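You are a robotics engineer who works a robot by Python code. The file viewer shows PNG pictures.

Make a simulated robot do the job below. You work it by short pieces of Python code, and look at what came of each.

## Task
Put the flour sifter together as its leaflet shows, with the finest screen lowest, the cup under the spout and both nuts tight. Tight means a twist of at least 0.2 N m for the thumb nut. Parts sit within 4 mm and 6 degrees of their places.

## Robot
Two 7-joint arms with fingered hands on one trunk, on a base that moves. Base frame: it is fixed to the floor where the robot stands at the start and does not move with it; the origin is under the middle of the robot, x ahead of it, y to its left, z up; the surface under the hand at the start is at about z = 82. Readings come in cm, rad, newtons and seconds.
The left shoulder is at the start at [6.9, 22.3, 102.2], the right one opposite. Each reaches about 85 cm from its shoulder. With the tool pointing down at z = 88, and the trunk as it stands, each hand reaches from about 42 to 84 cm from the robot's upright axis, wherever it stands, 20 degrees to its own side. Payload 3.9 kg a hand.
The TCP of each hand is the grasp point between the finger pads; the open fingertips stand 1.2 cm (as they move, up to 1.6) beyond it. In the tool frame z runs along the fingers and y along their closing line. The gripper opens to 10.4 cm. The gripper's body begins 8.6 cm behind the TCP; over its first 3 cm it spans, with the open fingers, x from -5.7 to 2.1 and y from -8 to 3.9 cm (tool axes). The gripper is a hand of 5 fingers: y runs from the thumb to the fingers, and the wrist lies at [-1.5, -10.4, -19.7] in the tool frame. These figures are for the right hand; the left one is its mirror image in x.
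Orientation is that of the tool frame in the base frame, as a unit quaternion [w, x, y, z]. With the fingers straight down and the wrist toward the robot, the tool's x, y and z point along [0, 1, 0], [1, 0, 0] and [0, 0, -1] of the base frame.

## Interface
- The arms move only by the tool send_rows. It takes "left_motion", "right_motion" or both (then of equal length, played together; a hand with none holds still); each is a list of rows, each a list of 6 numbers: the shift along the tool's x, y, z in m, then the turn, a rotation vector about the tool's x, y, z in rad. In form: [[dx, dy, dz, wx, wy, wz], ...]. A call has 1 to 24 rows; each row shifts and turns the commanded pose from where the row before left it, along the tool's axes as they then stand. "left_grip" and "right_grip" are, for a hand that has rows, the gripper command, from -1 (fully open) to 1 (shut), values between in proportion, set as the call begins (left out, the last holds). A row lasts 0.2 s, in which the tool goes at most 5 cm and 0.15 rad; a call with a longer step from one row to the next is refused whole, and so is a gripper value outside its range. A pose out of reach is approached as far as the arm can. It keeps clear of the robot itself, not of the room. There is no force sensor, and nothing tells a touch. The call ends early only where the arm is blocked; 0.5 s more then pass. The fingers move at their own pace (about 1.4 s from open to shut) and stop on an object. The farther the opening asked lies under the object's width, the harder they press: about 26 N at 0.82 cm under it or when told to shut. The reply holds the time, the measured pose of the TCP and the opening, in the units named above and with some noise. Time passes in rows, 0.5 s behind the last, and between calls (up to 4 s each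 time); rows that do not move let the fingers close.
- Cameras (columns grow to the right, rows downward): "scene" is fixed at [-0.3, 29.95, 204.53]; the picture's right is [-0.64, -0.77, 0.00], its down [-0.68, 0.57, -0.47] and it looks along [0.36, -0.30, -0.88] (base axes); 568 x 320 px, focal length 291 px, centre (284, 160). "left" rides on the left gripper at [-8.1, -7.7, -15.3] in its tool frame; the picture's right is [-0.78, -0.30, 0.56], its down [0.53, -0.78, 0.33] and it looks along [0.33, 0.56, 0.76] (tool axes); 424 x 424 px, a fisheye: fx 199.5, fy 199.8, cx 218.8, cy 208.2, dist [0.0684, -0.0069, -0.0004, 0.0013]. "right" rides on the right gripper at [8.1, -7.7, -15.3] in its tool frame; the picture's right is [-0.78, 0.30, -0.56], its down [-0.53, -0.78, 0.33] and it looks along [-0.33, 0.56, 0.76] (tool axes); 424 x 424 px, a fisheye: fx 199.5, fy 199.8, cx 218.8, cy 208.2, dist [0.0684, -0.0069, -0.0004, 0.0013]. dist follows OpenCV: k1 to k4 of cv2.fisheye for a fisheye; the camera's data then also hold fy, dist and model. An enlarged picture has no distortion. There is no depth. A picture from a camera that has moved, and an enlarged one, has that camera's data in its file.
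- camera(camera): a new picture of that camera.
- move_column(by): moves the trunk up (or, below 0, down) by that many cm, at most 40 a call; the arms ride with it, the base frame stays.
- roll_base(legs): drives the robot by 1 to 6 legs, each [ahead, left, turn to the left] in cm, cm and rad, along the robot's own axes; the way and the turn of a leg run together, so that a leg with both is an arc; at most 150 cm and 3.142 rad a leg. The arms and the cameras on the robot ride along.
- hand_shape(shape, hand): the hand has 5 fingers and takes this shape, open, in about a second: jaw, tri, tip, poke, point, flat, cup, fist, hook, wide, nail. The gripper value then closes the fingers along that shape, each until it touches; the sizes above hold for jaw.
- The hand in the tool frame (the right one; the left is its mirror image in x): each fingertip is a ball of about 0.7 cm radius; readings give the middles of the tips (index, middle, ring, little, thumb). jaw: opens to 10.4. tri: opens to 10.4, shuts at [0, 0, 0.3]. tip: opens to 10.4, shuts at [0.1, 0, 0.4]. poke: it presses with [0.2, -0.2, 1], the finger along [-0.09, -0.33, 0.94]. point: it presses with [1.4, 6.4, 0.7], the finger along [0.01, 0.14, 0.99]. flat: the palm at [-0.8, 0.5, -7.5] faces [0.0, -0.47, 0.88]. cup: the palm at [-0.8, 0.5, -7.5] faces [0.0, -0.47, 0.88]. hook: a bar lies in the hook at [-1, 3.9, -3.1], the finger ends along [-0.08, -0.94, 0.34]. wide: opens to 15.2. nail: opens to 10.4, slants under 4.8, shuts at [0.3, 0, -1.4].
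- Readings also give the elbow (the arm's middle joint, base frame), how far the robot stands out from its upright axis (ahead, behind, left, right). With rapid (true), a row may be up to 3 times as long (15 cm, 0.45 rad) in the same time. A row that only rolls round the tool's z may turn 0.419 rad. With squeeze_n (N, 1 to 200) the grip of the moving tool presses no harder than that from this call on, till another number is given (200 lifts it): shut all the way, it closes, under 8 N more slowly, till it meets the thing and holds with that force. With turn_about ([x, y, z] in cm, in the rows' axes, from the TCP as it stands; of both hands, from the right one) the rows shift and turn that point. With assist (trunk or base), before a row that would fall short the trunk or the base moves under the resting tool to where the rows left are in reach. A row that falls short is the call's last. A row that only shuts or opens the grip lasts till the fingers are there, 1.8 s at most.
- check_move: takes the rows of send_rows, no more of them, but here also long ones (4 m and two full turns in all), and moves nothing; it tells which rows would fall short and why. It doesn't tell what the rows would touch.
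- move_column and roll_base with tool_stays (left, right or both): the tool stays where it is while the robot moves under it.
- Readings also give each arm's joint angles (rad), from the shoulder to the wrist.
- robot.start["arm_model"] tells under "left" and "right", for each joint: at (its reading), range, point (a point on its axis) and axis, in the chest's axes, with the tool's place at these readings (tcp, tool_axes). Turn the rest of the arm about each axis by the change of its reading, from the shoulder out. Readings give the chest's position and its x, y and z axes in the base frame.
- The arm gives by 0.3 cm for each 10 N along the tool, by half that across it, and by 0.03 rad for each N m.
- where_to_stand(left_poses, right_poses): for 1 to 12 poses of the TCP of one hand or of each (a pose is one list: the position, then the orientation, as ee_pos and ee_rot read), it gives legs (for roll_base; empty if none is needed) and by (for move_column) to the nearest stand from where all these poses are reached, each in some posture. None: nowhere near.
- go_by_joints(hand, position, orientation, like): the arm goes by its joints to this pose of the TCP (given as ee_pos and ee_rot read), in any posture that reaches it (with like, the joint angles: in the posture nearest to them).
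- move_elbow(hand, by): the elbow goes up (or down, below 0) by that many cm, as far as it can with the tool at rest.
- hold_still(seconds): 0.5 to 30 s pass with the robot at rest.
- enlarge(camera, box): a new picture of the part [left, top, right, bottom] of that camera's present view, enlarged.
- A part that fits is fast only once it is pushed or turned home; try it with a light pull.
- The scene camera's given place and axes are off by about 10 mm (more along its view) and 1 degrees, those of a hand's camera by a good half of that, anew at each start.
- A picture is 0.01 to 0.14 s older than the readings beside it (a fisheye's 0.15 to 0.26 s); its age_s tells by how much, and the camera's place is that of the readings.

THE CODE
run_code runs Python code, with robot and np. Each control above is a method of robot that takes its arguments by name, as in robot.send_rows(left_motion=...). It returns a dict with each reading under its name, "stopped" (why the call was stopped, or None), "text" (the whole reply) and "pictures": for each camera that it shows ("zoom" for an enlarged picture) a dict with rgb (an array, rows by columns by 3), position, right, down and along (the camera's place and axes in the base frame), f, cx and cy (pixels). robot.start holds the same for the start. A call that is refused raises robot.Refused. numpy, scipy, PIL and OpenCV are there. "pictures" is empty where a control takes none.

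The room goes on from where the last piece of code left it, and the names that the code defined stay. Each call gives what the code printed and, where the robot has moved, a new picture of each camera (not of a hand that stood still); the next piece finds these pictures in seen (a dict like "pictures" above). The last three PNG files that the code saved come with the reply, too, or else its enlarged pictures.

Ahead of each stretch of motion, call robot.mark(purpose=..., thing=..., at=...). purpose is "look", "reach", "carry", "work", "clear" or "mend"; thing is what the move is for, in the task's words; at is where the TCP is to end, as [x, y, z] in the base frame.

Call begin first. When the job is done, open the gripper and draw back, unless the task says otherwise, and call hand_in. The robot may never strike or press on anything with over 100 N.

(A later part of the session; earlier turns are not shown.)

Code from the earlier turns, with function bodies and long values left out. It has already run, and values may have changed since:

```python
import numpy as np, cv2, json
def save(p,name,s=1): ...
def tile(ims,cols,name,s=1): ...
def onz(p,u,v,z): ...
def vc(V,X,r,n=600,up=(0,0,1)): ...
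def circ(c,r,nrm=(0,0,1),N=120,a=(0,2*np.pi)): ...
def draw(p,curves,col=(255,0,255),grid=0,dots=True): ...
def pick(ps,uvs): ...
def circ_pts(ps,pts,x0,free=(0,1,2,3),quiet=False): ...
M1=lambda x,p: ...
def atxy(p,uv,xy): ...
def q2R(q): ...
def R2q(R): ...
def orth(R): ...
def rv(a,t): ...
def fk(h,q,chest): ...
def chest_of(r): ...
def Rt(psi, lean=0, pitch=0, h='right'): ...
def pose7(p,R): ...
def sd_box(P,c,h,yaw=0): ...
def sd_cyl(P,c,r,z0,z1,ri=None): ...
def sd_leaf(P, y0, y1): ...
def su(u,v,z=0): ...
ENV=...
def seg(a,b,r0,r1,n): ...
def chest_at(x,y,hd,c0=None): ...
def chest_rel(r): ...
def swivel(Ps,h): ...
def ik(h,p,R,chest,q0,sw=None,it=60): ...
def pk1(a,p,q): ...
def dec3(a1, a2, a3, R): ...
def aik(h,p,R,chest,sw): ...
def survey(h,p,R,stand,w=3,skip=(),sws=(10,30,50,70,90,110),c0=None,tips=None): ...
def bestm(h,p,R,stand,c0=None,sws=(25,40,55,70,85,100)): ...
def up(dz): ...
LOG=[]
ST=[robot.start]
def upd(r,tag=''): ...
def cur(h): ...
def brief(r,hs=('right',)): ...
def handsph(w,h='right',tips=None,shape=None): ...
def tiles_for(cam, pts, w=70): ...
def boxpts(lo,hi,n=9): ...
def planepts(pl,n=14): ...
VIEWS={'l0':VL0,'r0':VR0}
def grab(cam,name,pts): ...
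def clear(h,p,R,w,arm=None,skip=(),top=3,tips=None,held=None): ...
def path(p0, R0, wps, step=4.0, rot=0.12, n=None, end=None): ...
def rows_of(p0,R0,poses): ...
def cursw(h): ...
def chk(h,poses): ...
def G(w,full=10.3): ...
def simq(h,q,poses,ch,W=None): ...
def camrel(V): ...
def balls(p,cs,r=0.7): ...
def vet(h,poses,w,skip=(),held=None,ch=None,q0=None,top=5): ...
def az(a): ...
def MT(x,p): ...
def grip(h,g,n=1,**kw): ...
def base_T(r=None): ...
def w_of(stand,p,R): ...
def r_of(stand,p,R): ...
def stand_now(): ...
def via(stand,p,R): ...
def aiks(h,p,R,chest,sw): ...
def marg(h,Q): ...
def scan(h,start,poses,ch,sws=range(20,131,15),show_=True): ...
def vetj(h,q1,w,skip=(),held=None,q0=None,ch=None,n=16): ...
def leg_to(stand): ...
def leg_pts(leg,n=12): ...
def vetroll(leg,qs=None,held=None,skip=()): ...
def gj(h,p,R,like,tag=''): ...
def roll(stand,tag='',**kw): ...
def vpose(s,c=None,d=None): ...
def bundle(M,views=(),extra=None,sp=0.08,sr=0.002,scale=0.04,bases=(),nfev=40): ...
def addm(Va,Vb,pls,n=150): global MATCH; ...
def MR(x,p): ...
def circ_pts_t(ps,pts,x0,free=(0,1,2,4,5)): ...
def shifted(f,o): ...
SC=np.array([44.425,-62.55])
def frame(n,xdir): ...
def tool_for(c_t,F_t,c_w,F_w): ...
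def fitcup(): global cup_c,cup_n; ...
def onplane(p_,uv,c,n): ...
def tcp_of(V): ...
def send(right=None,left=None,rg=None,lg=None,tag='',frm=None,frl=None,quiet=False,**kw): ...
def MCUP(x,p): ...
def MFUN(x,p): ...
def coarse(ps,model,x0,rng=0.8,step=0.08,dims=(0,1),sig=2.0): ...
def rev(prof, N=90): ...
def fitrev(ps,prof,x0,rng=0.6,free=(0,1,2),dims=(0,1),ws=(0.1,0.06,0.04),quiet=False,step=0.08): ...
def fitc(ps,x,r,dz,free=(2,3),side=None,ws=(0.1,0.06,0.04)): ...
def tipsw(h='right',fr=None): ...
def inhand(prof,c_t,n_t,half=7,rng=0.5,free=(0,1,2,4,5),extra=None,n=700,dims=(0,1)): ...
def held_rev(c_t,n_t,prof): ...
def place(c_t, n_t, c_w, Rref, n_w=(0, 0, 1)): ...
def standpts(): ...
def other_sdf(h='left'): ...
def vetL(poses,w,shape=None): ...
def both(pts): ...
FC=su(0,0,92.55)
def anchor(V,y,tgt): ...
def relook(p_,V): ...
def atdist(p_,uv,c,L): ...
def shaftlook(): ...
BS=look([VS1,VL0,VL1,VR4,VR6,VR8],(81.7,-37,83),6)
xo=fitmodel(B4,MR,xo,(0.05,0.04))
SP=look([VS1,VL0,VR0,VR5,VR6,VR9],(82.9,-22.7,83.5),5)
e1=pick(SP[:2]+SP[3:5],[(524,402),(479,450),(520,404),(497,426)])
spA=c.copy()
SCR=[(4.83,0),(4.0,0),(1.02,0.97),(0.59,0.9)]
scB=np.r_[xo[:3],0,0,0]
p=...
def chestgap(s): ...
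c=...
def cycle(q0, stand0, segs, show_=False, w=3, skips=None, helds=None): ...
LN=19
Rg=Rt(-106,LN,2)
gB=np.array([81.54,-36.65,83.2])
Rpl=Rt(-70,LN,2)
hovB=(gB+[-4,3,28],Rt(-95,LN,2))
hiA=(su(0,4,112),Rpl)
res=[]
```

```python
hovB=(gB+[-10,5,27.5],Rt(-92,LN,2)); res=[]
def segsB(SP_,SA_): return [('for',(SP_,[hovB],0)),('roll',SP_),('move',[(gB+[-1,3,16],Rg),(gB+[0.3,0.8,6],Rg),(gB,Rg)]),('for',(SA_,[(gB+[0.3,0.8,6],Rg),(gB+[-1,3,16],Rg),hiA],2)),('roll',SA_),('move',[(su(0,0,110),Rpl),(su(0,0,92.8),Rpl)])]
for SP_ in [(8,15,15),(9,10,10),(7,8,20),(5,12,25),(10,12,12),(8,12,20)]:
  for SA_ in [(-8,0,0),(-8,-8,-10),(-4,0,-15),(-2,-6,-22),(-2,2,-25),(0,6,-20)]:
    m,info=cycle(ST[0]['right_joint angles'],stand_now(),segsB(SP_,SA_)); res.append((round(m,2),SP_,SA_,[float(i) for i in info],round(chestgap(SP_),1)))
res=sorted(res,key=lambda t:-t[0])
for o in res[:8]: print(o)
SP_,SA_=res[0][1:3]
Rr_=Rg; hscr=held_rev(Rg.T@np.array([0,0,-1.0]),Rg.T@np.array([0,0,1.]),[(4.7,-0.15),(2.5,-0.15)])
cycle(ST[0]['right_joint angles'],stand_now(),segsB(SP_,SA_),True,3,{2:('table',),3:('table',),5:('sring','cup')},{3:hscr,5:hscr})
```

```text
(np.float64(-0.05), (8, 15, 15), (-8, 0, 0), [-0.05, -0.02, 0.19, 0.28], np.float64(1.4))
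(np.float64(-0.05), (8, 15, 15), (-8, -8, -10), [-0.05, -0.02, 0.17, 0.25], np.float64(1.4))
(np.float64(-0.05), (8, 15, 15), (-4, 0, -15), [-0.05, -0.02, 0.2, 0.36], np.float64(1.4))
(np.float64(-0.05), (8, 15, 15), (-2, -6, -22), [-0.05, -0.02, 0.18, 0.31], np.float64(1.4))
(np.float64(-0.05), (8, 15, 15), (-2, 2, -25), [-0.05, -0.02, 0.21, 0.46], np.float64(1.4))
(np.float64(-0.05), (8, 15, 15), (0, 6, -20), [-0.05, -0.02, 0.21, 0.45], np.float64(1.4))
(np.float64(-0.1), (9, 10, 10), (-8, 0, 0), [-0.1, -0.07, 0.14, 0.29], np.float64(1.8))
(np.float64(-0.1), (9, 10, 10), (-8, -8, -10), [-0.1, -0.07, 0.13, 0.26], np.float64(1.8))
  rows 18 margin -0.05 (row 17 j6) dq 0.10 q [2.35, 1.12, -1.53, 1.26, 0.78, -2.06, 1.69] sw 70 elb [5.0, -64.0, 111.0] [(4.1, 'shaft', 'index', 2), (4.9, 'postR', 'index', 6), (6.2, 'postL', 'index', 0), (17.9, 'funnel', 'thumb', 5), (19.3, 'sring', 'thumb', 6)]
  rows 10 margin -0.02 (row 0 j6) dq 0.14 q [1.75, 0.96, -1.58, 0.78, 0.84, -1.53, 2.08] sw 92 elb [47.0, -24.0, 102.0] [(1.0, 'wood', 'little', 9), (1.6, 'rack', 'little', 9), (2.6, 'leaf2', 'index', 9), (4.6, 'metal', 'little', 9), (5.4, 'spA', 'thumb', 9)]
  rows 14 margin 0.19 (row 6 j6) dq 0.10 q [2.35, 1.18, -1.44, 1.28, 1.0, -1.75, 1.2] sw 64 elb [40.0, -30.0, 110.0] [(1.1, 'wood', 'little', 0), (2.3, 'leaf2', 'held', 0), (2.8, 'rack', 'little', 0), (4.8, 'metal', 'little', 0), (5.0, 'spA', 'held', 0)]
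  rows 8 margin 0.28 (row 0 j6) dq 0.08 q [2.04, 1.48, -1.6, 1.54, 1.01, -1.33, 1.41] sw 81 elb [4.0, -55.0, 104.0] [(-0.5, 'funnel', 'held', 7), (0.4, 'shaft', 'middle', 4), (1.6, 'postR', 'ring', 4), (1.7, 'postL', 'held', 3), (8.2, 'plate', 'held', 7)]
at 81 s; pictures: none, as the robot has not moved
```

```python
hovB=(gB+[-6,2,28],Rt(-82,LN,20))
def segsB(SP_,SA_): return [('for',(SP_,[hovB],0)),('roll',SP_),('move',[(gB+[-0.5,2.5,15],Rt(-100,LN,6)),(gB+[0.3,0.8,6],Rg),(gB,Rg)]),('for',(SA_,[(gB+[0.3,0.8,6],Rg),(gB+[-0.5,2.5,15],Rt(-100,LN,6)),hiA],2)),('roll',SA_),('move',[(su(0,0,110),Rpl),(su(0,0,92.8),Rpl)])]
SP_=(7,14,16); SA_=(-2,2,-25)
print(cycle(ST[0]['right_joint angles'],stand_now(),segsB(SP_,SA_)),chestgap(SP_))
cycle(ST[0]['right_joint angles'],stand_now(),segsB(SP_,SA_),True,3,{2:('table',),3:('table',),5:('sring','cup')},{3:hscr,5:hscr})
tg=via(SP_,*hovB); pth=path(*cur('right'),[(cur('right')[0]+[-1,-4,1.5],Rt(-25,5,8)),tg]); print(np.round(tg[0])); q=vet('right',pth,4.7); vetroll(leg_to(SP_),{'right':q})
```

```text
(np.float64(0.12823330188345294), [np.float64(0.13), np.float64(0.14), np.float64(0.25), np.float64(0.44)]) 2.2199288287714793
  rows 17 margin 0.13 (row 16 j6) dq 0.10 q [2.28, 1.09, -1.58, 1.22, 0.54, -1.88, 1.57] sw 76 elb [7.0, -63.0, 111.0] [(4.2, 'shaft', 'index', 2), (5.0, 'postR', 'index', 5), (6.3, 'postL', 'index', 0), (17.8, 'funnel', 'thumb', 6), (18.0, 'wallR', 'index', 16)]
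  rows 10 margin 0.14 (row 0 j6) dq 0.11 q [1.72, 0.94, -1.51, 0.74, 0.79, -1.55, 2.06] sw 88 elb [47.0, -24.0, 101.0] [(1.0, 'wood', 'little', 9), (1.6, 'rack', 'little', 9), (2.6, 'leaf2', 'index', 9), (4.6, 'metal', 'little', 9), (5.4, 'spA', 'thumb', 9)]
  rows 17 margin 0.25 (row 4 j6) dq 0.08 q [2.18, 0.68, -1.33, 1.06, 1.1, -1.59, 1.18] sw 73 elb [49.0, -17.0, 113.0] [(1.1, 'wood', 'little', 0), (2.3, 'leaf2', 'held', 0), (2.8, 'rack', 'little', 0), (3.0, 'leaf1', 'held', 16), (4.8, 'metal', 'little', 0)]
  rows 8 margin 0.44 (row 0 j6) dq 0.08 q [1.84, 0.92, -1.4, 1.35, 1.01, -1.29, 1.36] sw 81 elb [4.0, -53.0, 104.0] [(-0.5, 'funnel', 'held', 7), (0.4, 'shaft', 'middle', 4), (1.6, 'postR', 'ring', 4), (1.7, 'postL', 'held', 3), (8.2, 'plate', 'held', 7)]
[ 34. -84. 111.]
  rows 17 margin 0.13 (row 16 j6) dq 0.09 q [2.29, 1.09, -1.6, 1.22, 0.54, -1.88, 1.57] sw 76 elb [7.0, -63.0, 111.0] [(5.0, 'shaft', 'index', 0), (6.5, 'postR', 'thumb', 7), (6.8, 'postL', 'index', 0), (17.4, 'wallR', 'index', 16), (18.5, 'funnel', 'thumb', 0)]
  roll [13.99, 23.22, 0.46] chest gap 2.2 [(4.2, 'postR', 'right', 'thumb', 3), (6.4, 'shaft', 'right', 'little', 6), (9.5, 'postL', 'right', 'little', 7), (14.4, 'wallB', 'right', 'cam', 15)]
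at 81 s; pictures: none, as the robot has not moved
```

```python
vetroll(leg_to(SP_))
chP=chest_at(*SP_,c0=chest_rel(ST[0])); q0=np.array(ST[0]['right_joint angles']); p0,R0=fk('right',q0,chP)[:2]; print(np.round(p0))
wpsB=[(np.array([78,-27,106.]),Rt(-65,14,16)),(gB+[-0.3,2.5,14],Rt(-100,LN,6)),(gB+[0.3,0.8,5],Rg)]
q=vet('right',path(p0,R0,wpsB),3,q0=q0,ch=chP); q=vet('right',path(*wpsB[-1],[(gB,Rg)]),3,q0=q,ch=chP,skip=('table',))
```

```text
roll [13.99, 23.22, 0.46] chest gap 2.2 [(4.8, 'postL', 'right', 'thumb', 1), (5.3, 'shaft', 'right', 'index', 0), (9.9, 'postR', 'right', 'little', 0), (12.2, 'leaf1', 'right', 'index', 15)]
[ 74.  -8. 112.]
  rows 22 margin 0.23 (row 14 j6) dq 0.12 q [1.84, 0.92, -1.55, 0.73, 0.8, -1.61, 2.01] sw 87 elb [47.0, -24.0, 104.0] [(1.3, 'wood', 'little', 21), (3.5, 'leaf2', 'index', 21), (5.1, 'table', 'thumb', 21), (5.3, 'wallB', 'cam', 21), (6.0, 'metal', 'little', 21)]
  rows 2 margin 0.43 (row 0 j6) dq 0.05 q [1.74, 0.94, -1.56, 0.74, 0.82, -1.54, 2.07] sw 90 elb [47.0, -24.0, 102.0] [(1.0, 'wood', 'little', 1), (1.6, 'rack', 'little', 1), (2.6, 'leaf2', 'index', 1), (4.6, 'metal', 'little', 1), (5.4, 'spA', 'thumb', 1)]
at 81 s; pictures: none, as the robot has not moved
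```

```python
robot.mark(purpose='reach',thing='finest (blue) screen',at=[float(v) for v in gB])
r=roll(SP_,'to blue')
LN=18.5; Rg=Rt(-112,LN,2); Rpl=Rt(-70,LN,2)
wpsB=[(np.array([78,-26,106.]),Rt(-65,14,16)),(gB+[0.2,2.5,15],Rt(-104,LN,7)),(gB+[0.8,1.0,9],Rg)]
pth=path(*cur('right'),wpsB); q=vet('right',pth,3.5); vet('right',path(*wpsB[-1],[(gB,Rg)]),3.5,q0=q,skip=('table',))
```

```text
t 83.8 stopped None base [6.76, 12.84, 0.267] chest [9.99, 13.71, 103.0]
  stand [ 6.76 12.84 15.3 ] right [73.43, -9.95, 112.14] w 4.73
  rows 21 margin 0.19 (row 14 j6) dq 0.17 q [1.91, 0.71, -1.55, 0.39, 0.77, -1.64, 1.93] sw 85 elb [50.0, -19.0, 106.0] [(3.0, 'wood', 'little', 20), (3.9, 'wallB', 'cam', 20), (4.0, 'leaf2', 'index', 20), (9.0, 'metal', 'little', 20), (9.1, 'table', 'thumb', 20)]
  rows 5 margin 0.36 (row 0 j6) dq 0.06 q [1.74, 0.82, -1.53, 0.57, 0.81, -1.58, 2.09] sw 89 elb [48.0, -22.0, 102.0] [(1.1, 'wood', 'little', 4), (1.6, 'rack', 'little', 4), (2.6, 'leaf2', 'index', 4), (4.0, 'wallB', 'cam', 0), (5.1, 'metal', 'little', 4)]
at 84 s; pictures: scene, right, left
```

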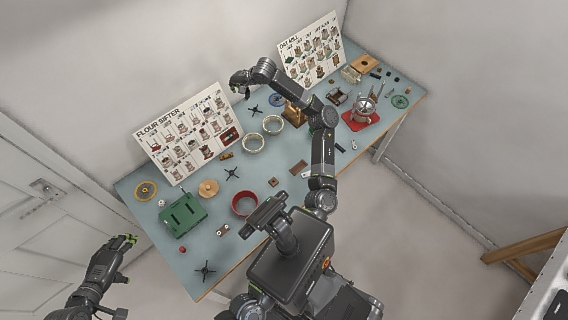

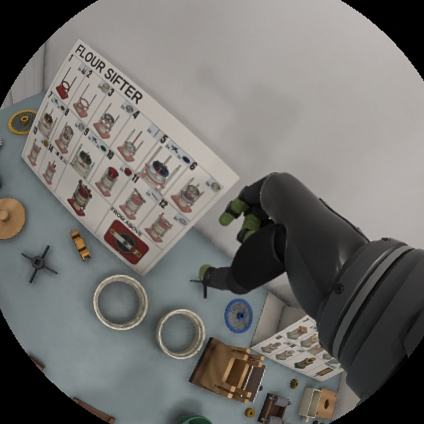

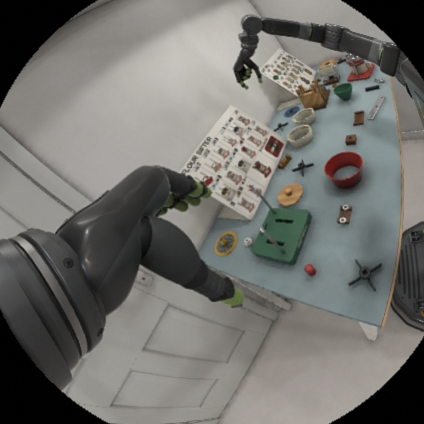

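```python
VL10=grab('left','l10',np.vstack([boxpts((28,0,82),(86,50,86),16),planepts('leaf1',10)]))
VR10=grab('right','r10',np.vstack([boxpts((56,-45,82),(90,50,84),16),planepts('leaf1',10),boxpts((60,-40,82),(73,-32,95))]))
Rg=Rt(-106,LN,2)
wpsB=[(np.array([77,-26,106.]),Rt(-65,14,16)),(gB+[-0.3,2.0,15],Rt(-100,LN,7)),(gB+[0.3,0.6,8],Rg)]
pth=path(*cur('right'),wpsB); q=vet('right',pth,3.5)
r=send(right=pth,rg=0.25,tag='over blue'); print(r['right_fingertips'])
V=grab('right','r11',np.vstack([boxpts(gB-[6,6,1],gB+[6,6,1]),boxpts((78,-27,82),(88,-18,84)),boxpts((66,-40,90),(73,-32,95))])); fr=tcp_of(V); VSt=grab('scene','tmps',boxpts((66,-42,82),(86,-28,100))); VLt=grab('left','tmpl',boxpts((66,-42,82),(86,-28,102)))
pv=vc(V,gB,6,700); y=fitrev([pv],SCR,scB,rng=0.5); print('screen in tool',np.round((y[:3]-fr[0])@fr[1],2))
tile([draw(pv,[a for a,b in rev(SCR)(y,pv)]),vc(VSt,(76,-35,93),12,700)['rgb'],vc(VLt,(76,-35,93),12,700)['rgb']],3,'a.png')
```

```text
rows 21 margin 0.19 (row 13 j6) dq 0.16 q [1.9, 0.86, -1.56, 0.66, 0.79, -1.65, 1.95] sw 86 elb [48.0, -23.0, 105.0] [(2.2, 'wood', 'little', 20), (3.4, 'leaf2', 'index', 20), (5.2, 'wallB', 'cam', 20), (7.5, 'metal', 'little', 20), (8.1, 'table', 'thumb', 20)]
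t 88.5 stopped None base [6.76, 12.83, 0.267] chest [10.18, 13.67, 102.77]
  right [81.78, -36.18, 91.13] [0.036, 0.977, -0.142, 0.156] w 3.99 q [1.92, 0.87, -1.56, 0.68, 0.8, -1.66, 1.96] elb [47.18, -23.92, 104.95] sw 86
  err right [-0.06 -0.13 -0.07] [ 0.43  0.02 -0.15]
[[-0.01, 2.62, 0.45], [-0.85, -0.37, -4.66], [-2.53, -0.68, -5.49], [-3.62, -0.8, -6.19], [0.04, -2.86, 0.36]]
fit [ 81.553 -36.434  82.135   0.      0.      0.   ] med 0.006 inl 0.88
screen in tool [-3.12  0.11  8.32]
at 88 s; pictures: scene, right
```

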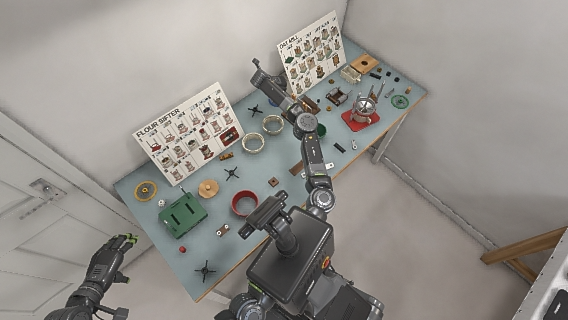

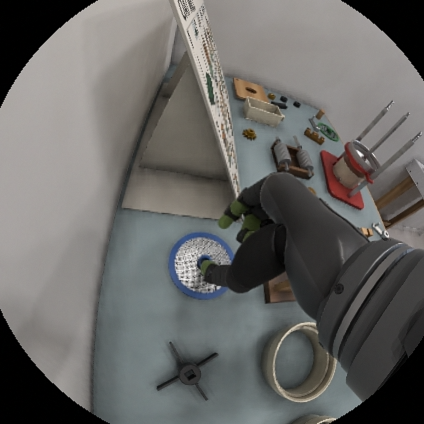

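```python
tile([draw(pv,[a for a,b in rev(SCR)(y,pv)]),vc(VSt,(76,-35,93),12,700)['rgb'],vc(VLt,(76,-35,93),12,700)['rgb']],3,'a.png',0.9)
```

```text
at 88 s; pictures: a.png
```

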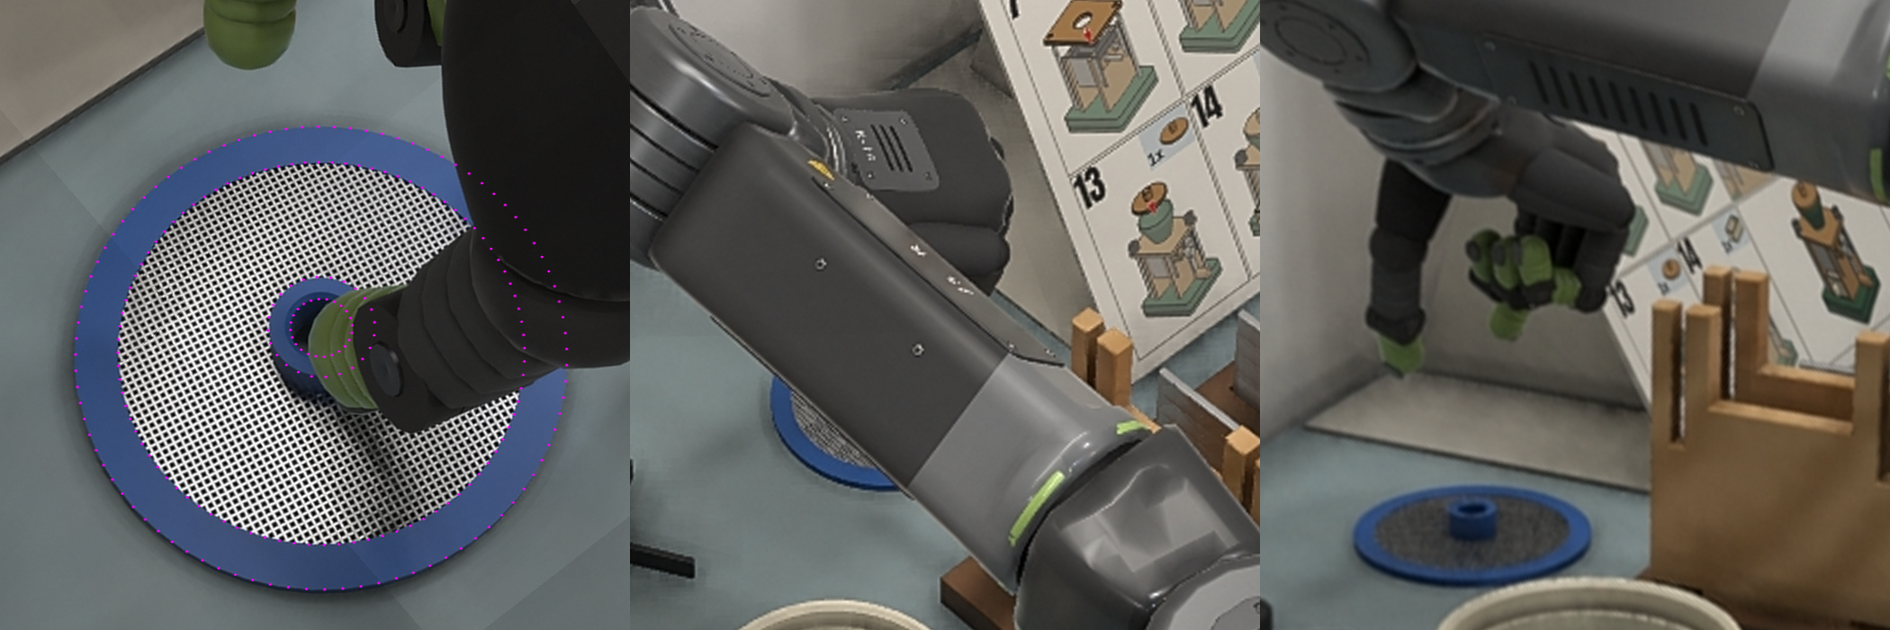

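```python
def tile(ims,cols,name,s=1):
    ims=[(i['rgb'] if isinstance(i,dict) else i) for i in ims]
    h=max(i.shape[0] for i in ims); w=max(i.shape[1] for i in ims); rows=(len(ims)+cols-1)//cols
    o=np.zeros((rows*h,cols*w,3),np.uint8)
    for k,i in enumerate(ims): o[(k//cols)*h:(k//cols)*h+i.shape[0],(k%cols)*w:(k%cols)*w+i.shape[1]]=i
    save(o,name,min(s,1900/max(o.shape[:2])))
PIN=np.array([0.04,-0.08,0.3])
g=y[:3]+[0,0,0.9]-Rg@PIN
r=send(right=path(*fr,[(g+[0.15,0.1,3],Rg),(g,Rg)],step=2),frm=fr,tag='blue at'); print(r['right_fingertips'])
V,VLt,fr=both(boxpts(gB-[6,6,1],gB+[6,6,3])); pv=vc(V,gB,6,700); y=fitrev([pv],SCR,y,rng=0.4)
tw=tipsw(fr=fr); print('tips rel. screen',np.round(tw[0]-y[:3],2),np.round(tw[4]-y[:3],2),'mid',np.round((tw[0]+tw[4])/2-y[:3],2))
pv2=vc(VLt,gB,5,700); tile([draw(pv,[a for a,b in rev(SCR)(y,pv)]+balls(pv,[tw[0],tw[4]])),pv2],2,'a.png')
```

```text
t 90.1 stopped None base [6.76, 12.83, 0.267] chest [10.02, 13.58, 102.78]
  right [81.22, -36.38, 83.71] [0.04, 0.977, -0.14, 0.157] w 3.99 q [1.76, 0.93, -1.53, 0.78, 0.8, -1.59, 2.08] elb [46.69, -25.62, 101.74] sw 89
  err right [-0.19  0.08  0.4 ] [-0.07 -0.01  0.01]
[[-0.01, 2.62, 0.45], [-0.85, -0.37, -4.66], [-2.53, -0.68, -5.49], [-3.62, -0.8, -6.19], [0.1, -2.61, 0.29]]
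fit [ 81.54  -36.616  82.027   0.      0.      0.   ] med 0.007 inl 0.84
tips rel. screen [-0.94 -2.43  1.28] [0.62 2.57 1.29] mid [-0.16  0.07  1.29]
at 90 s; pictures: scene, right, a.png
```

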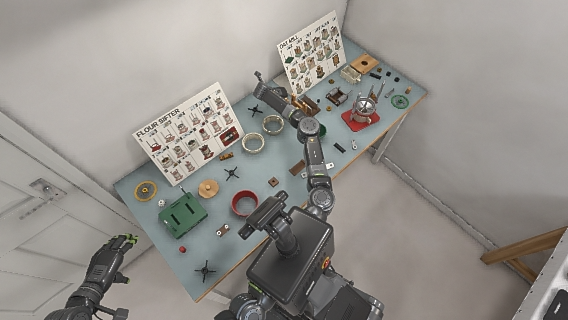

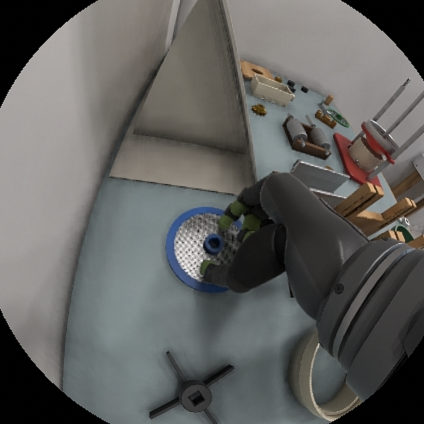

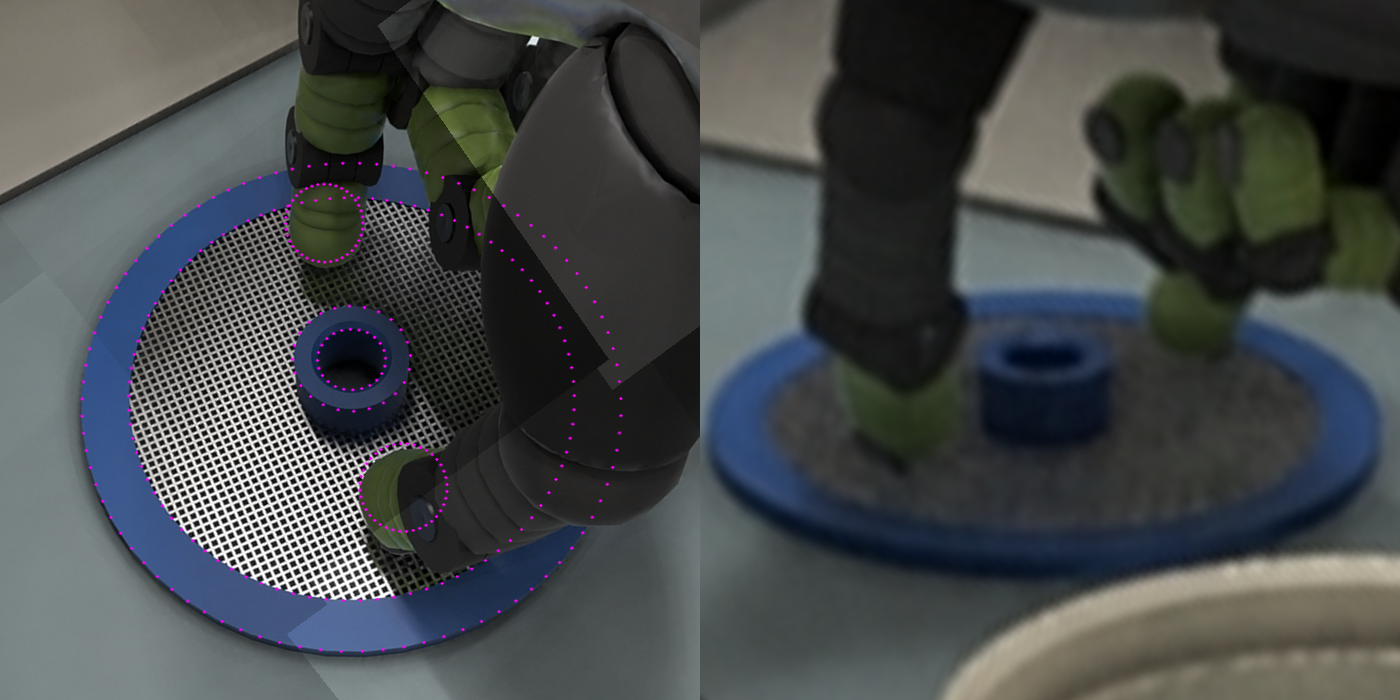

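```python
VLt=grab('left','tmpl',boxpts((66,-42,82),(86,-28,102)))
pl_=vc(VLt,gB,5.5,800); yl=fitrev([pl_],[(4.83,0),(4.0,0,'far'),(1.02,0.97)],y,rng=0.5,dims=(0,2),free=(0,2)); anchor(VLt,yl,y[:3]); pl_=vc(VLt,gB,4,800)
tile([draw(pl_,[a for a,b in rev(SCR)(y,pl_)]+balls(pl_,[tw[0],tw[4]]),grid=50),vc(VLt,(74,-35,92),9,800)],2,'a.png')
print(LOG[-2][1]['right_ee_pos'],LOG[-1][1]['right_ee_pos'],fr[0],g,fk('right',ST[0]['right_joint angles'],chest_of(ST[0]))[0],fk('right',LOG[-2][1]['right_joint angles'],chest_of(LOG[-2][1]))[0],tcp_of(VIEWS['r11'])[0])
```

```text
fit [ 81.608 -36.616  82.112   0.      0.      0.   ] med 0.01 inl 0.79
[81.78, -36.18, 91.13] [81.22, -36.38, 83.71] [ 81.23251577 -36.48580573  83.64922038] [ 81.40530186 -36.46337778  83.30893115] [ 81.09418713 -36.31862857  84.01796534] [ 81.84350351 -36.03960835  91.29927492] [ 81.95536442 -36.18519665  91.00955457]
at 90 s; pictures: a.png
```

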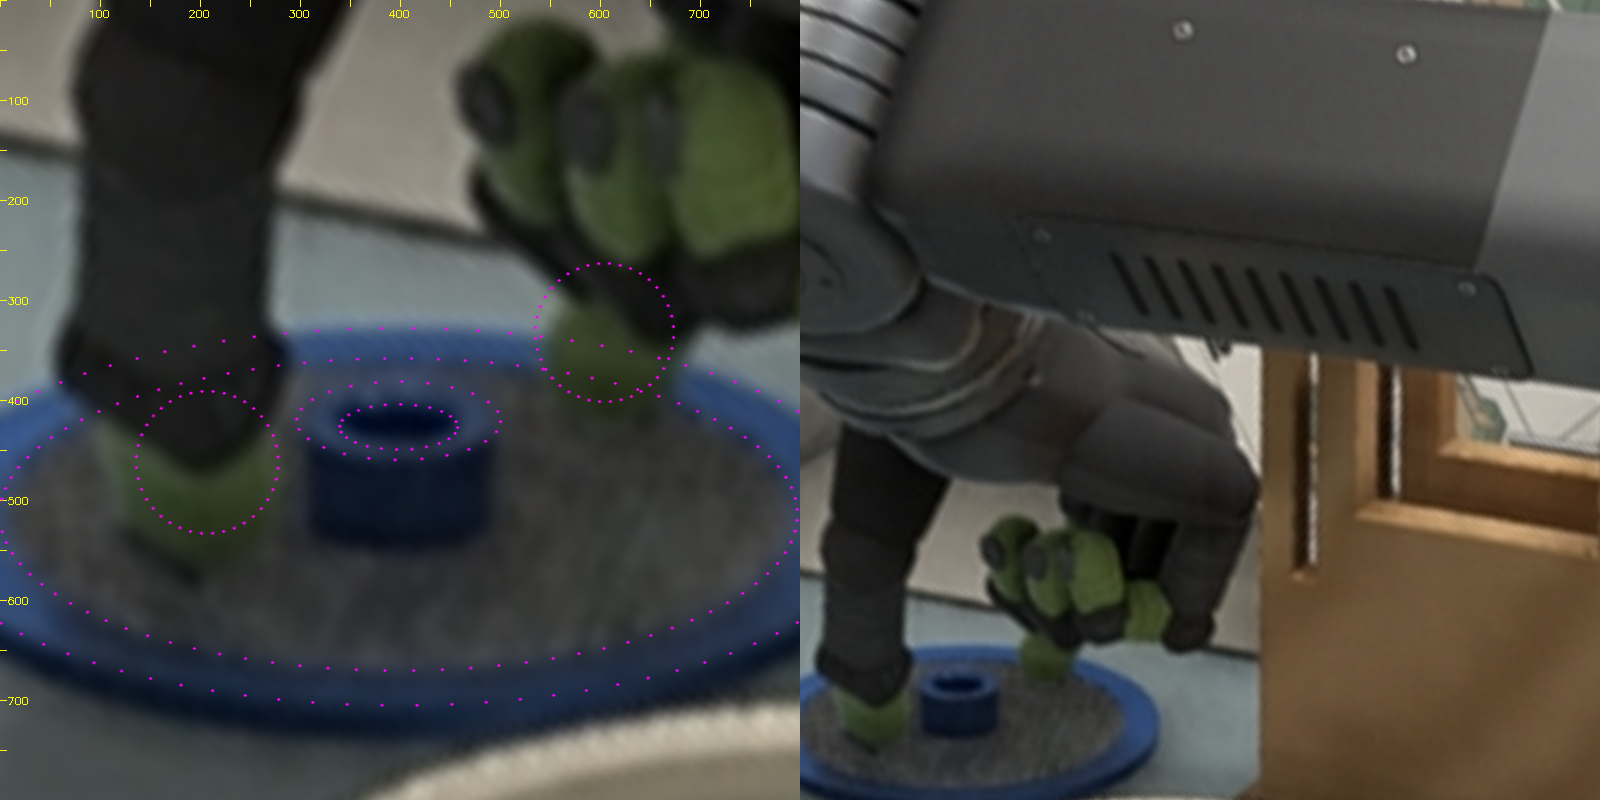

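```python
g=fr[0]+[0.13,-0.05,-0.28]
r=send(right=[(g,fr[1])]*2,frm=fr,tag='blue down',quiet=True); print(r['right_fingertips'])
grip('right',1.0,squeeze_n=10)
V,VLt,fr=both(boxpts(gB-[6,6,1],gB+[6,6,3])); pv=vc(V,gB,6,700); y=fitrev([pv],SCR,y,rng=0.4,free=(0,1,2,4,5))
tw=tipsw(fr=fr); print('tips rel. screen',np.round(tw[0]-y[:3],2),np.round(tw[4]-y[:3],2),'mid',np.round((tw[0]+tw[4])/2-y[:3],2))
pv2=vc(VLt,gB,4,700); tile([draw(pv,[a for a,b in rev(SCR)(y,pv)]+balls(pv,[tw[0],tw[4]])),pv2],2,'a.png')
```

```text
err right [-0.09 -0.03  0.37] [ 0.26 -0.1   0.23]
[[-0.01, 2.62, 0.45], [-0.85, -0.37, -4.66], [-2.53, -0.68, -5.49], [-3.62, -0.8, -6.19], [0.02, -2.67, 0.26]]
grip t 92.4 None w 1.88 [[0.06, 2.01, 0.47], [-0.85, -0.37, -4.66], [-2.53, -0.68, -5.49], [-3.62, -0.8, -6.19], [0.14, -1.18, 0.25]]
fit [ 8.1596e+01 -3.7082e+01  8.2081e+01  0.0000e+00  1.0000e-03 -1.0000e-03] med 0.01 inl 0.79
tips rel. screen [-0.59 -1.41  1.19] [0.33 1.65 1.32] mid [-0.13  0.12  1.26]
at 92 s; pictures: scene, right, a.png
```

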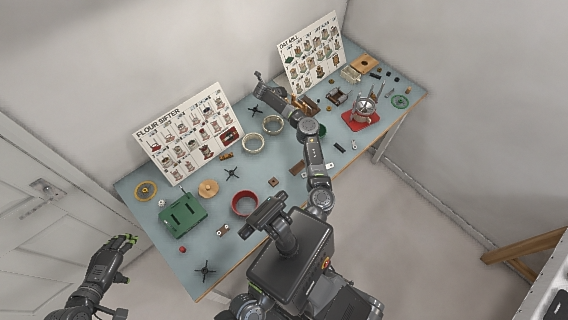

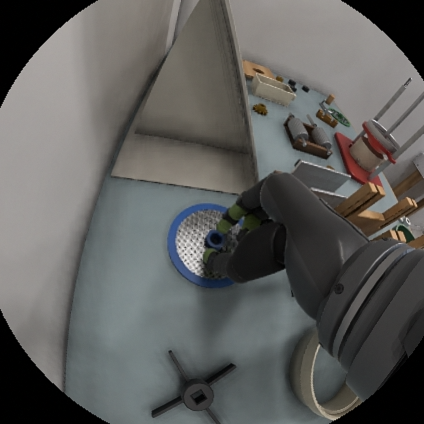

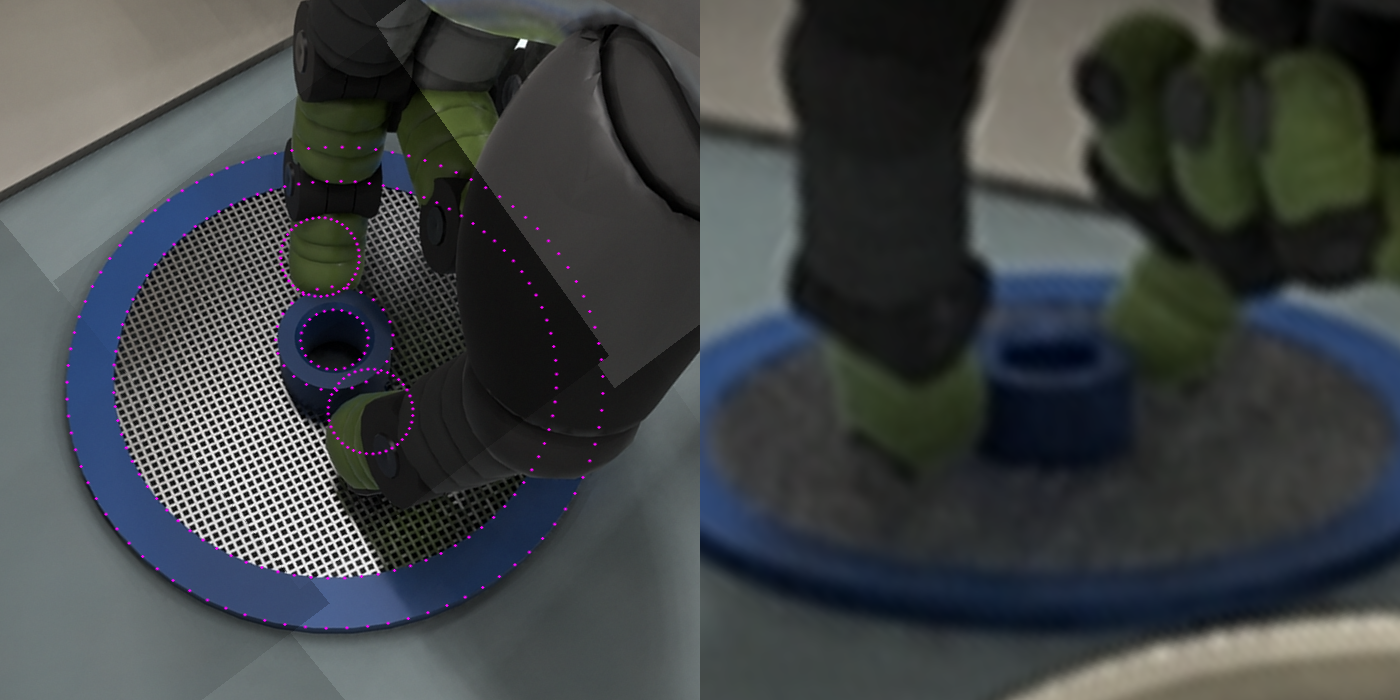

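```python
print(robot.check_move(right_motion=[[0]*6])['text'])
for tag,s,_ in LOG[-4:]: print(tag,s['time'],s['right_ee_pos'],s['right_ee_rot'],s['right_joint angles'],s['chest position'],np.round(fk('right',s['right_joint angles'],(np.array([10.05,13.62,102.8]),chest_of(s)[1]))[0],2),s['stopped'])
V,VLt,fr=both(boxpts(gB-[16,6,1],gB+[6,6,14])); VSt=grab('scene','tmps',boxpts((60,-46,82),(88,-28,100)))
pv=vc(V,gB,4,800); tw=tipsw(fr=fr)
tile([draw(pv,balls(pv,[tw[0],tw[4]])),vc(VLt,gB,4,800),vc(V,(71,-36,90),9,800),vc(VSt,(72,-38,90),12,800)],2,'a.png')
```

```text
every row is in reach
right fingertips at the last pose, as now bent (base frame): [[81.0, -38.4, 82.9], [79.3, -35.3, 87.3], [77.7, -34.5, 87.6], [76.5, -34.0, 87.9], [82.0, -35.4, 82.9]]
over blue 88.5 [81.78, -36.18, 91.13] [0.036, 0.977, -0.142, 0.156] [1.916, 0.874, -1.564, 0.684, 0.799, -1.658, 1.958] [10.18, 13.67, 102.77] [ 81.71 -36.09  91.33] None
blue at 90.1 [81.22, -36.38, 83.71] [0.04, 0.977, -0.14, 0.157] [1.758, 0.929, -1.531, 0.782, 0.805, -1.593, 2.077] [10.02, 13.58, 102.78] [ 81.12 -36.28  84.04] None
blue down 91.0 [81.27, -36.57, 83.74] [0.037, 0.977, -0.14, 0.157] [1.756, 0.925, -1.527, 0.77, 0.806, -1.587, 2.072] [9.89, 13.78, 102.75] [ 81.24 -36.35  84.04] None
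grip 92.4 [81.43, -36.39, 83.65] [0.039, 0.977, -0.141, 0.158] [1.756, 0.922, -1.529, 0.766, 0.805, -1.585, 2.073] [9.94, 13.78, 102.74] [ 81.3  -36.35  83.98] None
at 92 s; pictures: scene, a.png
```

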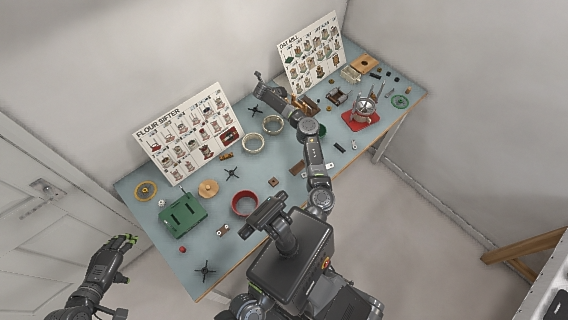

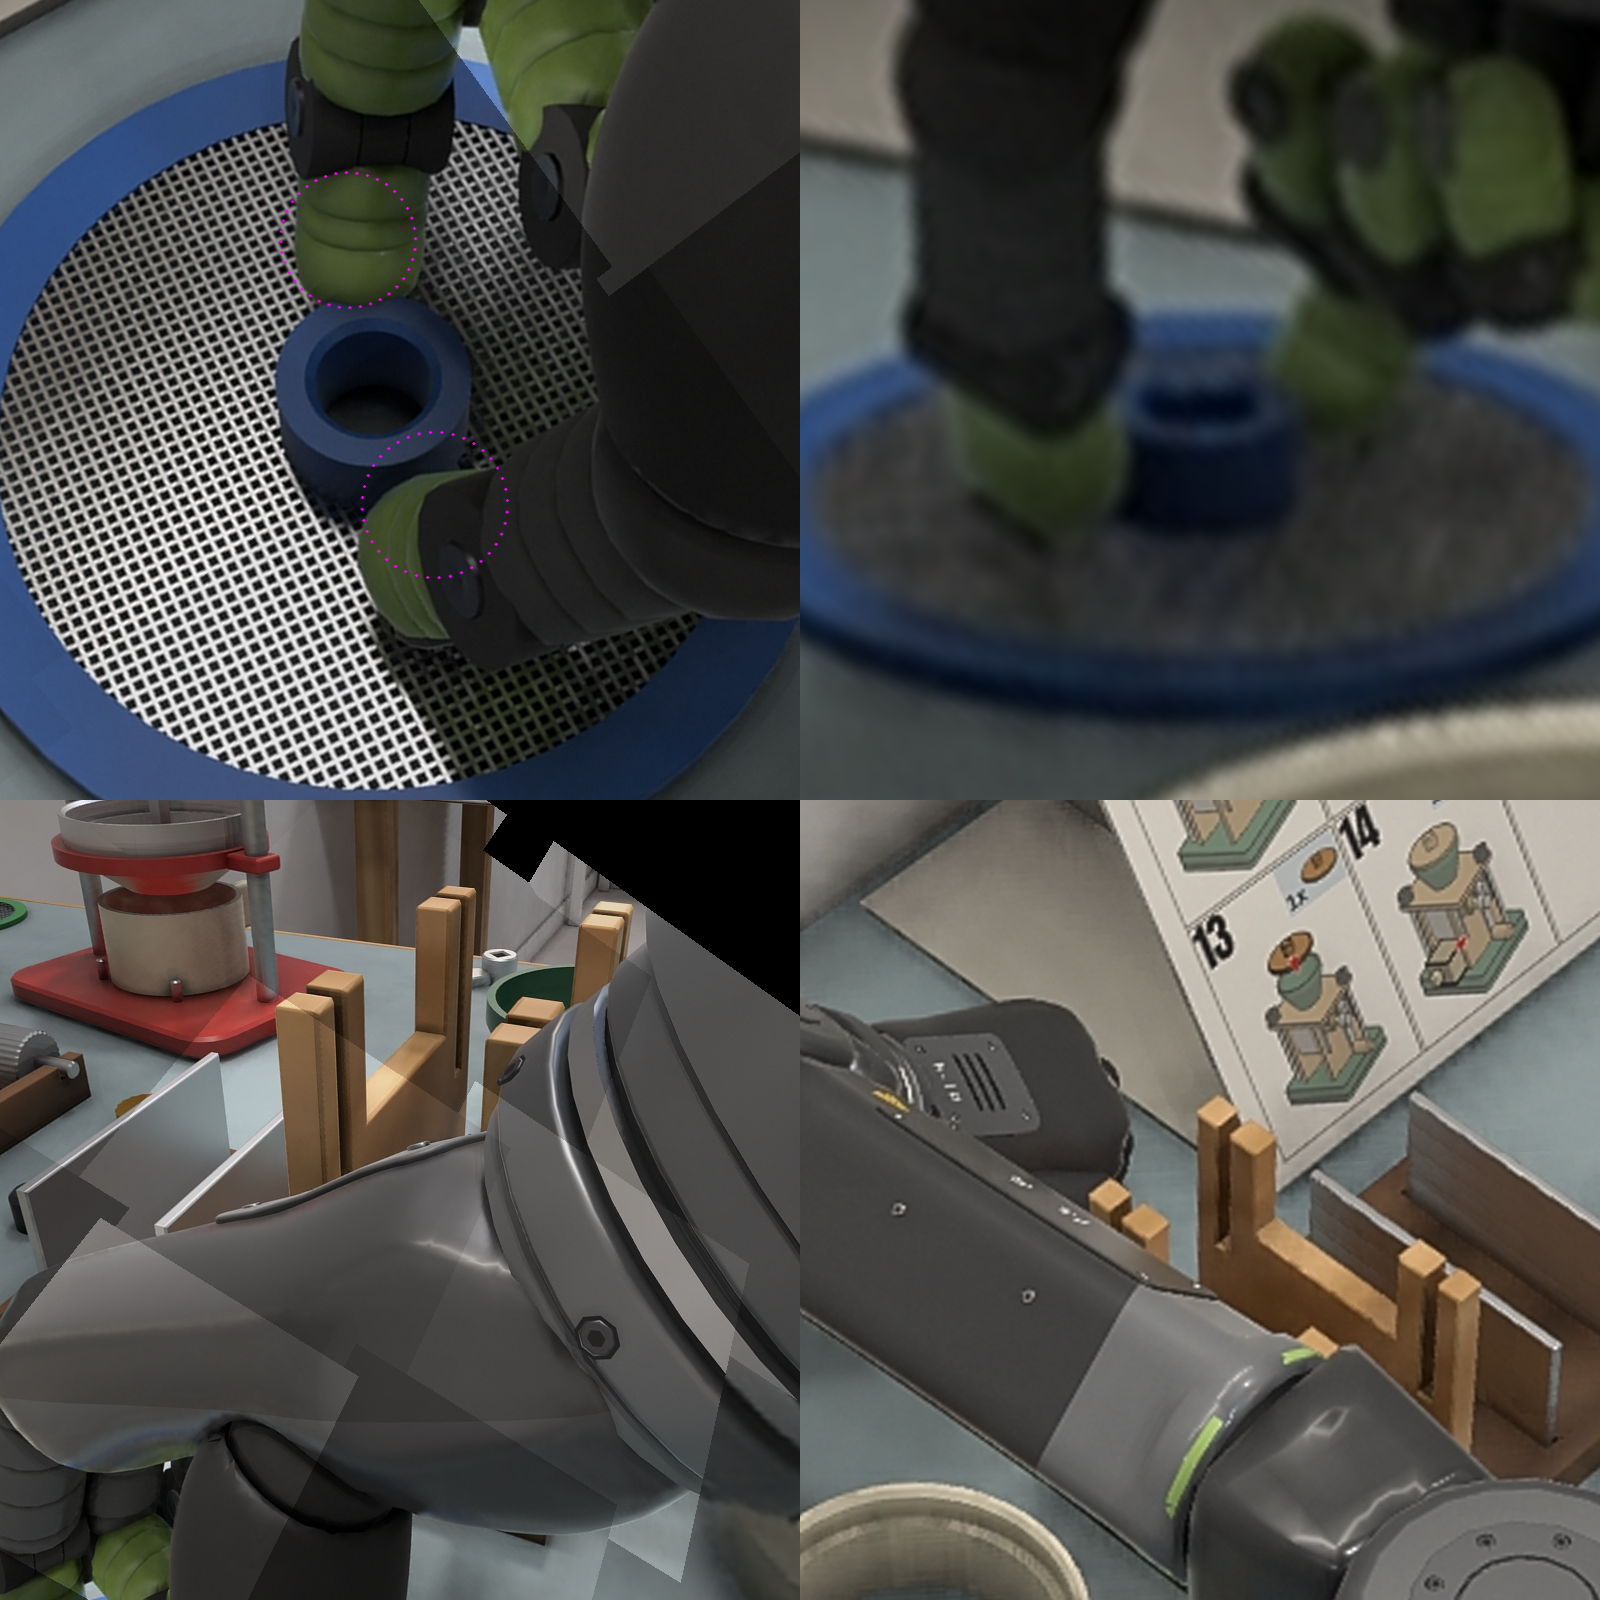

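```python
robot.mark(purpose='carry',thing='finest (blue) screen',at=[44.4,-62.5,93])
R=fr[1]; up_=lambda dz:list(R.T@np.array([0,0,dz])/100)+[0,0,0]
r=upd(robot.send_rows(right_motion=[up_(0.45),[0]*6,[0]*6,[0]*6,up_(0.5),up_(0.8),up_(0.7)]),'blue lift'); brief(r); print(r['right_fingertips'])
V,pv,y,c_t,n_t,fr=inhand(SCR,np.array([-0.5,0.1,1.45]),fr[1].T@np.array([0,0,1.]),half=6,rng=0.7)
VLt=grab('left','tmpl',boxpts(gB-[6,6,1],gB+[6,6,5])); tw=tipsw(fr=fr)
tile([draw(pv,[a for a,b in rev(SCR)(y,pv)]+balls(pv,[tw[0],tw[4]])),vc(VLt,gB+[0,0,2],5,700)],2,'a.png')
```

```text
t 94.2 stopped None base [6.76, 12.83, 0.267] chest [10.09, 13.55, 102.73]
  right [81.39, -36.56, 85.49] [0.042, 0.977, -0.141, 0.155] w 1.81 q [1.8, 0.92, -1.56, 0.76, 0.81, -1.61, 2.05] elb [46.88, -25.13, 102.45] sw 89
[[0.07, 1.92, 0.43], [-0.73, -0.43, -5.61], [-2.51, -0.56, -6.28], [-3.64, -0.66, -6.8], [0.08, -1.12, 0.34]]
fit [ 8.1579e+01 -3.7130e+01  8.3927e+01  0.0000e+00  2.0000e-02  1.6000e-02] med 0.007 inl 0.85
in tool [-0.25  0.49  1.61] [ 0.326  0.016 -0.945] tilt 1.5
at 94 s; pictures: scene, right, a.png
```

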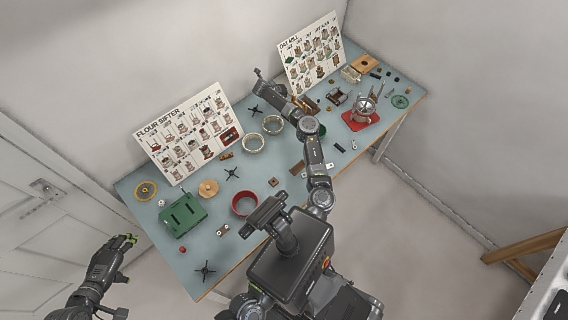

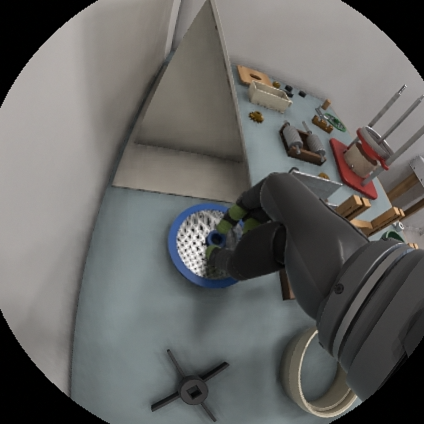

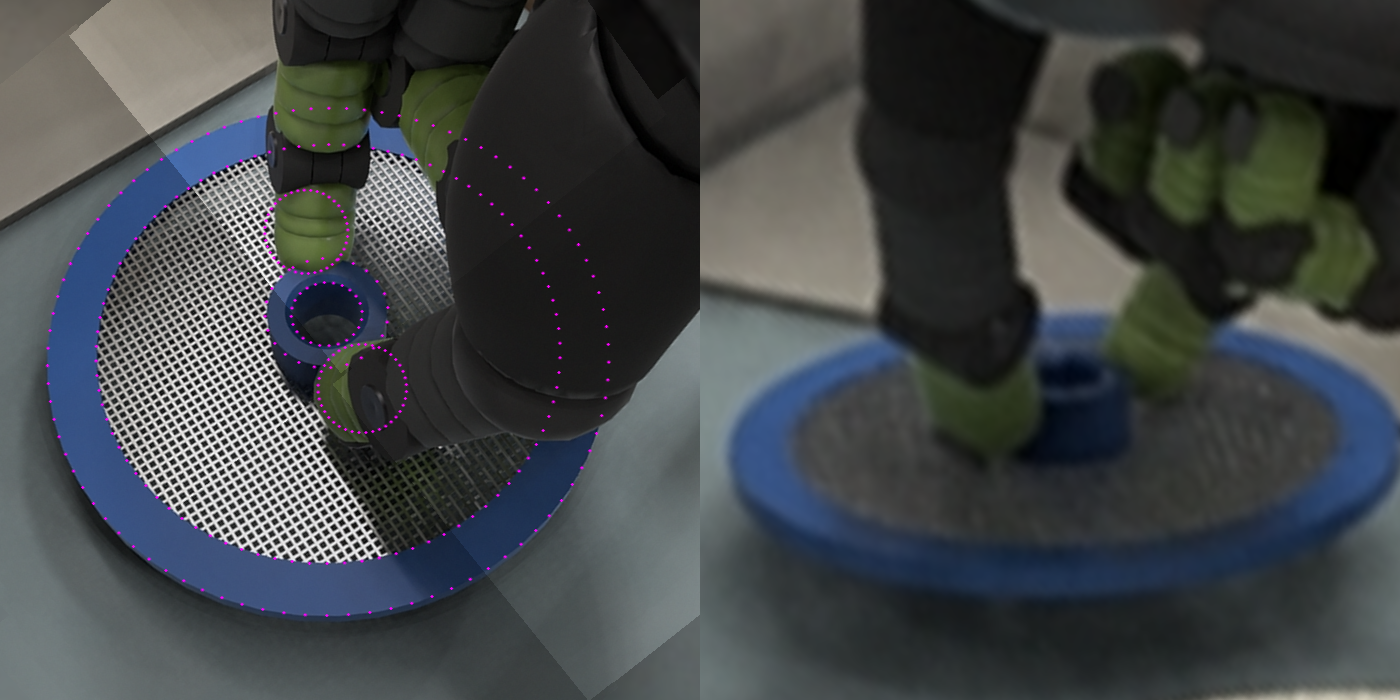

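```python
hscr=held_rev(c_t,n_t,[(4.7,-0.17),(2.5,-0.17)])
SA_=(-5,-2,-14); hiA=place(c_t,n_t,su(-4.5,2,110),Rpl); tg=via(SA_,*hiA); print(np.round(tg[0]))
pth=path(*fr,[(fr[0]+[0.4,0.8,5],fr[1]),(fr[0]+[-0.5,3,13],Rt(-100,LN,4)),tg],step=3.2); q=vet('right',pth,2,held=hscr,skip=('table',)); vetroll(leg_to(SA_),{'right':q},hscr)
vet('right',path(*hiA,[place(c_t,n_t,su(0,0,109),Rpl),place(c_t,n_t,su(0,0,92),Rpl)]),2,q0=q,ch=chest_at(*SA_),skip=('sring','cup'))
```

```text
[ 74. -15. 112.]
  rows 15 margin 0.22 (row 9 j6) dq 0.11 q [2.28, 1.05, -1.37, 1.44, 1.13, -1.77, 1.31] sw 69 elb [42.0, -29.0, 111.0] [(1.2, 'wood', 'little', 0), (1.8, 'leaf2', 'held', 0), (3.3, 'rack', 'held', 0), (5.0, 'metal', 'little', 0), (5.1, 'wallB', 'cam', 1)]
  roll [-12.06, -14.86, -0.51] chest gap 2.7 [(2.5, 'shaft', 'right', 'held', 14), (3.3, 'postL', 'right', 'held', 12), (5.7, 'postR', 'right', 'held', 15), (10.5, 'leaf1', 'right', 'held', 0)]
  rows 8 margin 0.29 (row 0 j6) dq 0.13 q [1.93, 1.14, -1.49, 1.53, 1.02, -1.38, 1.49] sw 83 elb [4.0, -57.0, 105.0] [(-0.0, 'shaft', 'index', 3), (1.5, 'funnel', 'thumb', 7), (2.1, 'postR', 'ring', 4), (3.3, 'postL', 'cam', 7), (9.3, 'plate', 'thumb', 7)]
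at 94 s; pictures: none, as the robot has not moved
```

```python
r=send(right=pth,frm=fr,tag='blue up'); print(r['right_fingertips'])
V,pv,y,c_t,n_t,fr=inhand(SCR,c_t,n_t,half=6,rng=0.4)
r=roll(SA_,'blue to sifter')
TOPS=np.vstack([boxpts(su(0,0,103)-[3,9,0],su(0,0,108)+[3,9,0]),boxpts(su(0,0,91)-[6,6,0],su(0,0,93)+[6,6,0])])
V,pv,y,c_t,n_t,fr=inhand(SCR,c_t,n_t,half=6,rng=0.4,extra=TOPS); VLt=grab('left','tmpl',np.vstack([TOPS,boxpts(su(-10,-4,108),su(2,4,118))]))
SHT=su(0,0,107.19)
pw=vc(V,su(0,0,104),11,900); pv2=vc(VLt,su(-2,0,106),10,900)
tile([draw(p_,standpts()+[circ(SHT,0.2,N=10),circ(FC,5.286)]+[a for a,b in rev(SCR)(y,p_)],grid=50) for p_ in (pw,pv2)],2,'a.png')
```

```text
t 97.9 stopped None base [6.76, 12.83, 0.267] chest [9.97, 13.59, 103.14]
  right [73.64, -15.18, 111.63] [-0.063, 0.896, 0.41, 0.158] w 1.67 q [2.26, 1.06, -1.36, 1.47, 1.13, -1.77, 1.32] elb [41.71, -29.34, 111.12] sw 69
  err right [-0.38  0.03  0.03] [ 0.37 -0.36  0.37]
[[0.07, 1.92, 0.43], [-0.75, -0.33, -5.54], [-2.48, -0.48, -6.34], [-3.64, -0.66, -6.78], [0.25, -1.14, 0.28]]
fit [ 7.42470e+01 -1.50700e+01  1.10196e+02  0.00000e+00  2.40000e-02
 -2.10000e-02] med 0.008 inl 0.86
in tool [-0.19  0.45  1.61] [ 0.333  0.049 -0.942] tilt 1.8
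t 100.1 stopped None base [-4.73, -1.91, -0.239] chest [-1.6, -3.03, 103.14]
  stand [ -4.73  -1.91 -13.69] right [40.42, -59.03, 111.67] w 1.84
fit [ 4.09720e+01 -5.93380e+01  1.10157e+02  0.00000e+00 -3.00000e-03
  7.00000e-03] med 0.009 inl 0.87
in tool [-0.18  0.45  1.59] [ 0.328  0.014 -0.945] tilt 0.4
at 100 s; pictures: scene, right, left, a.png
```

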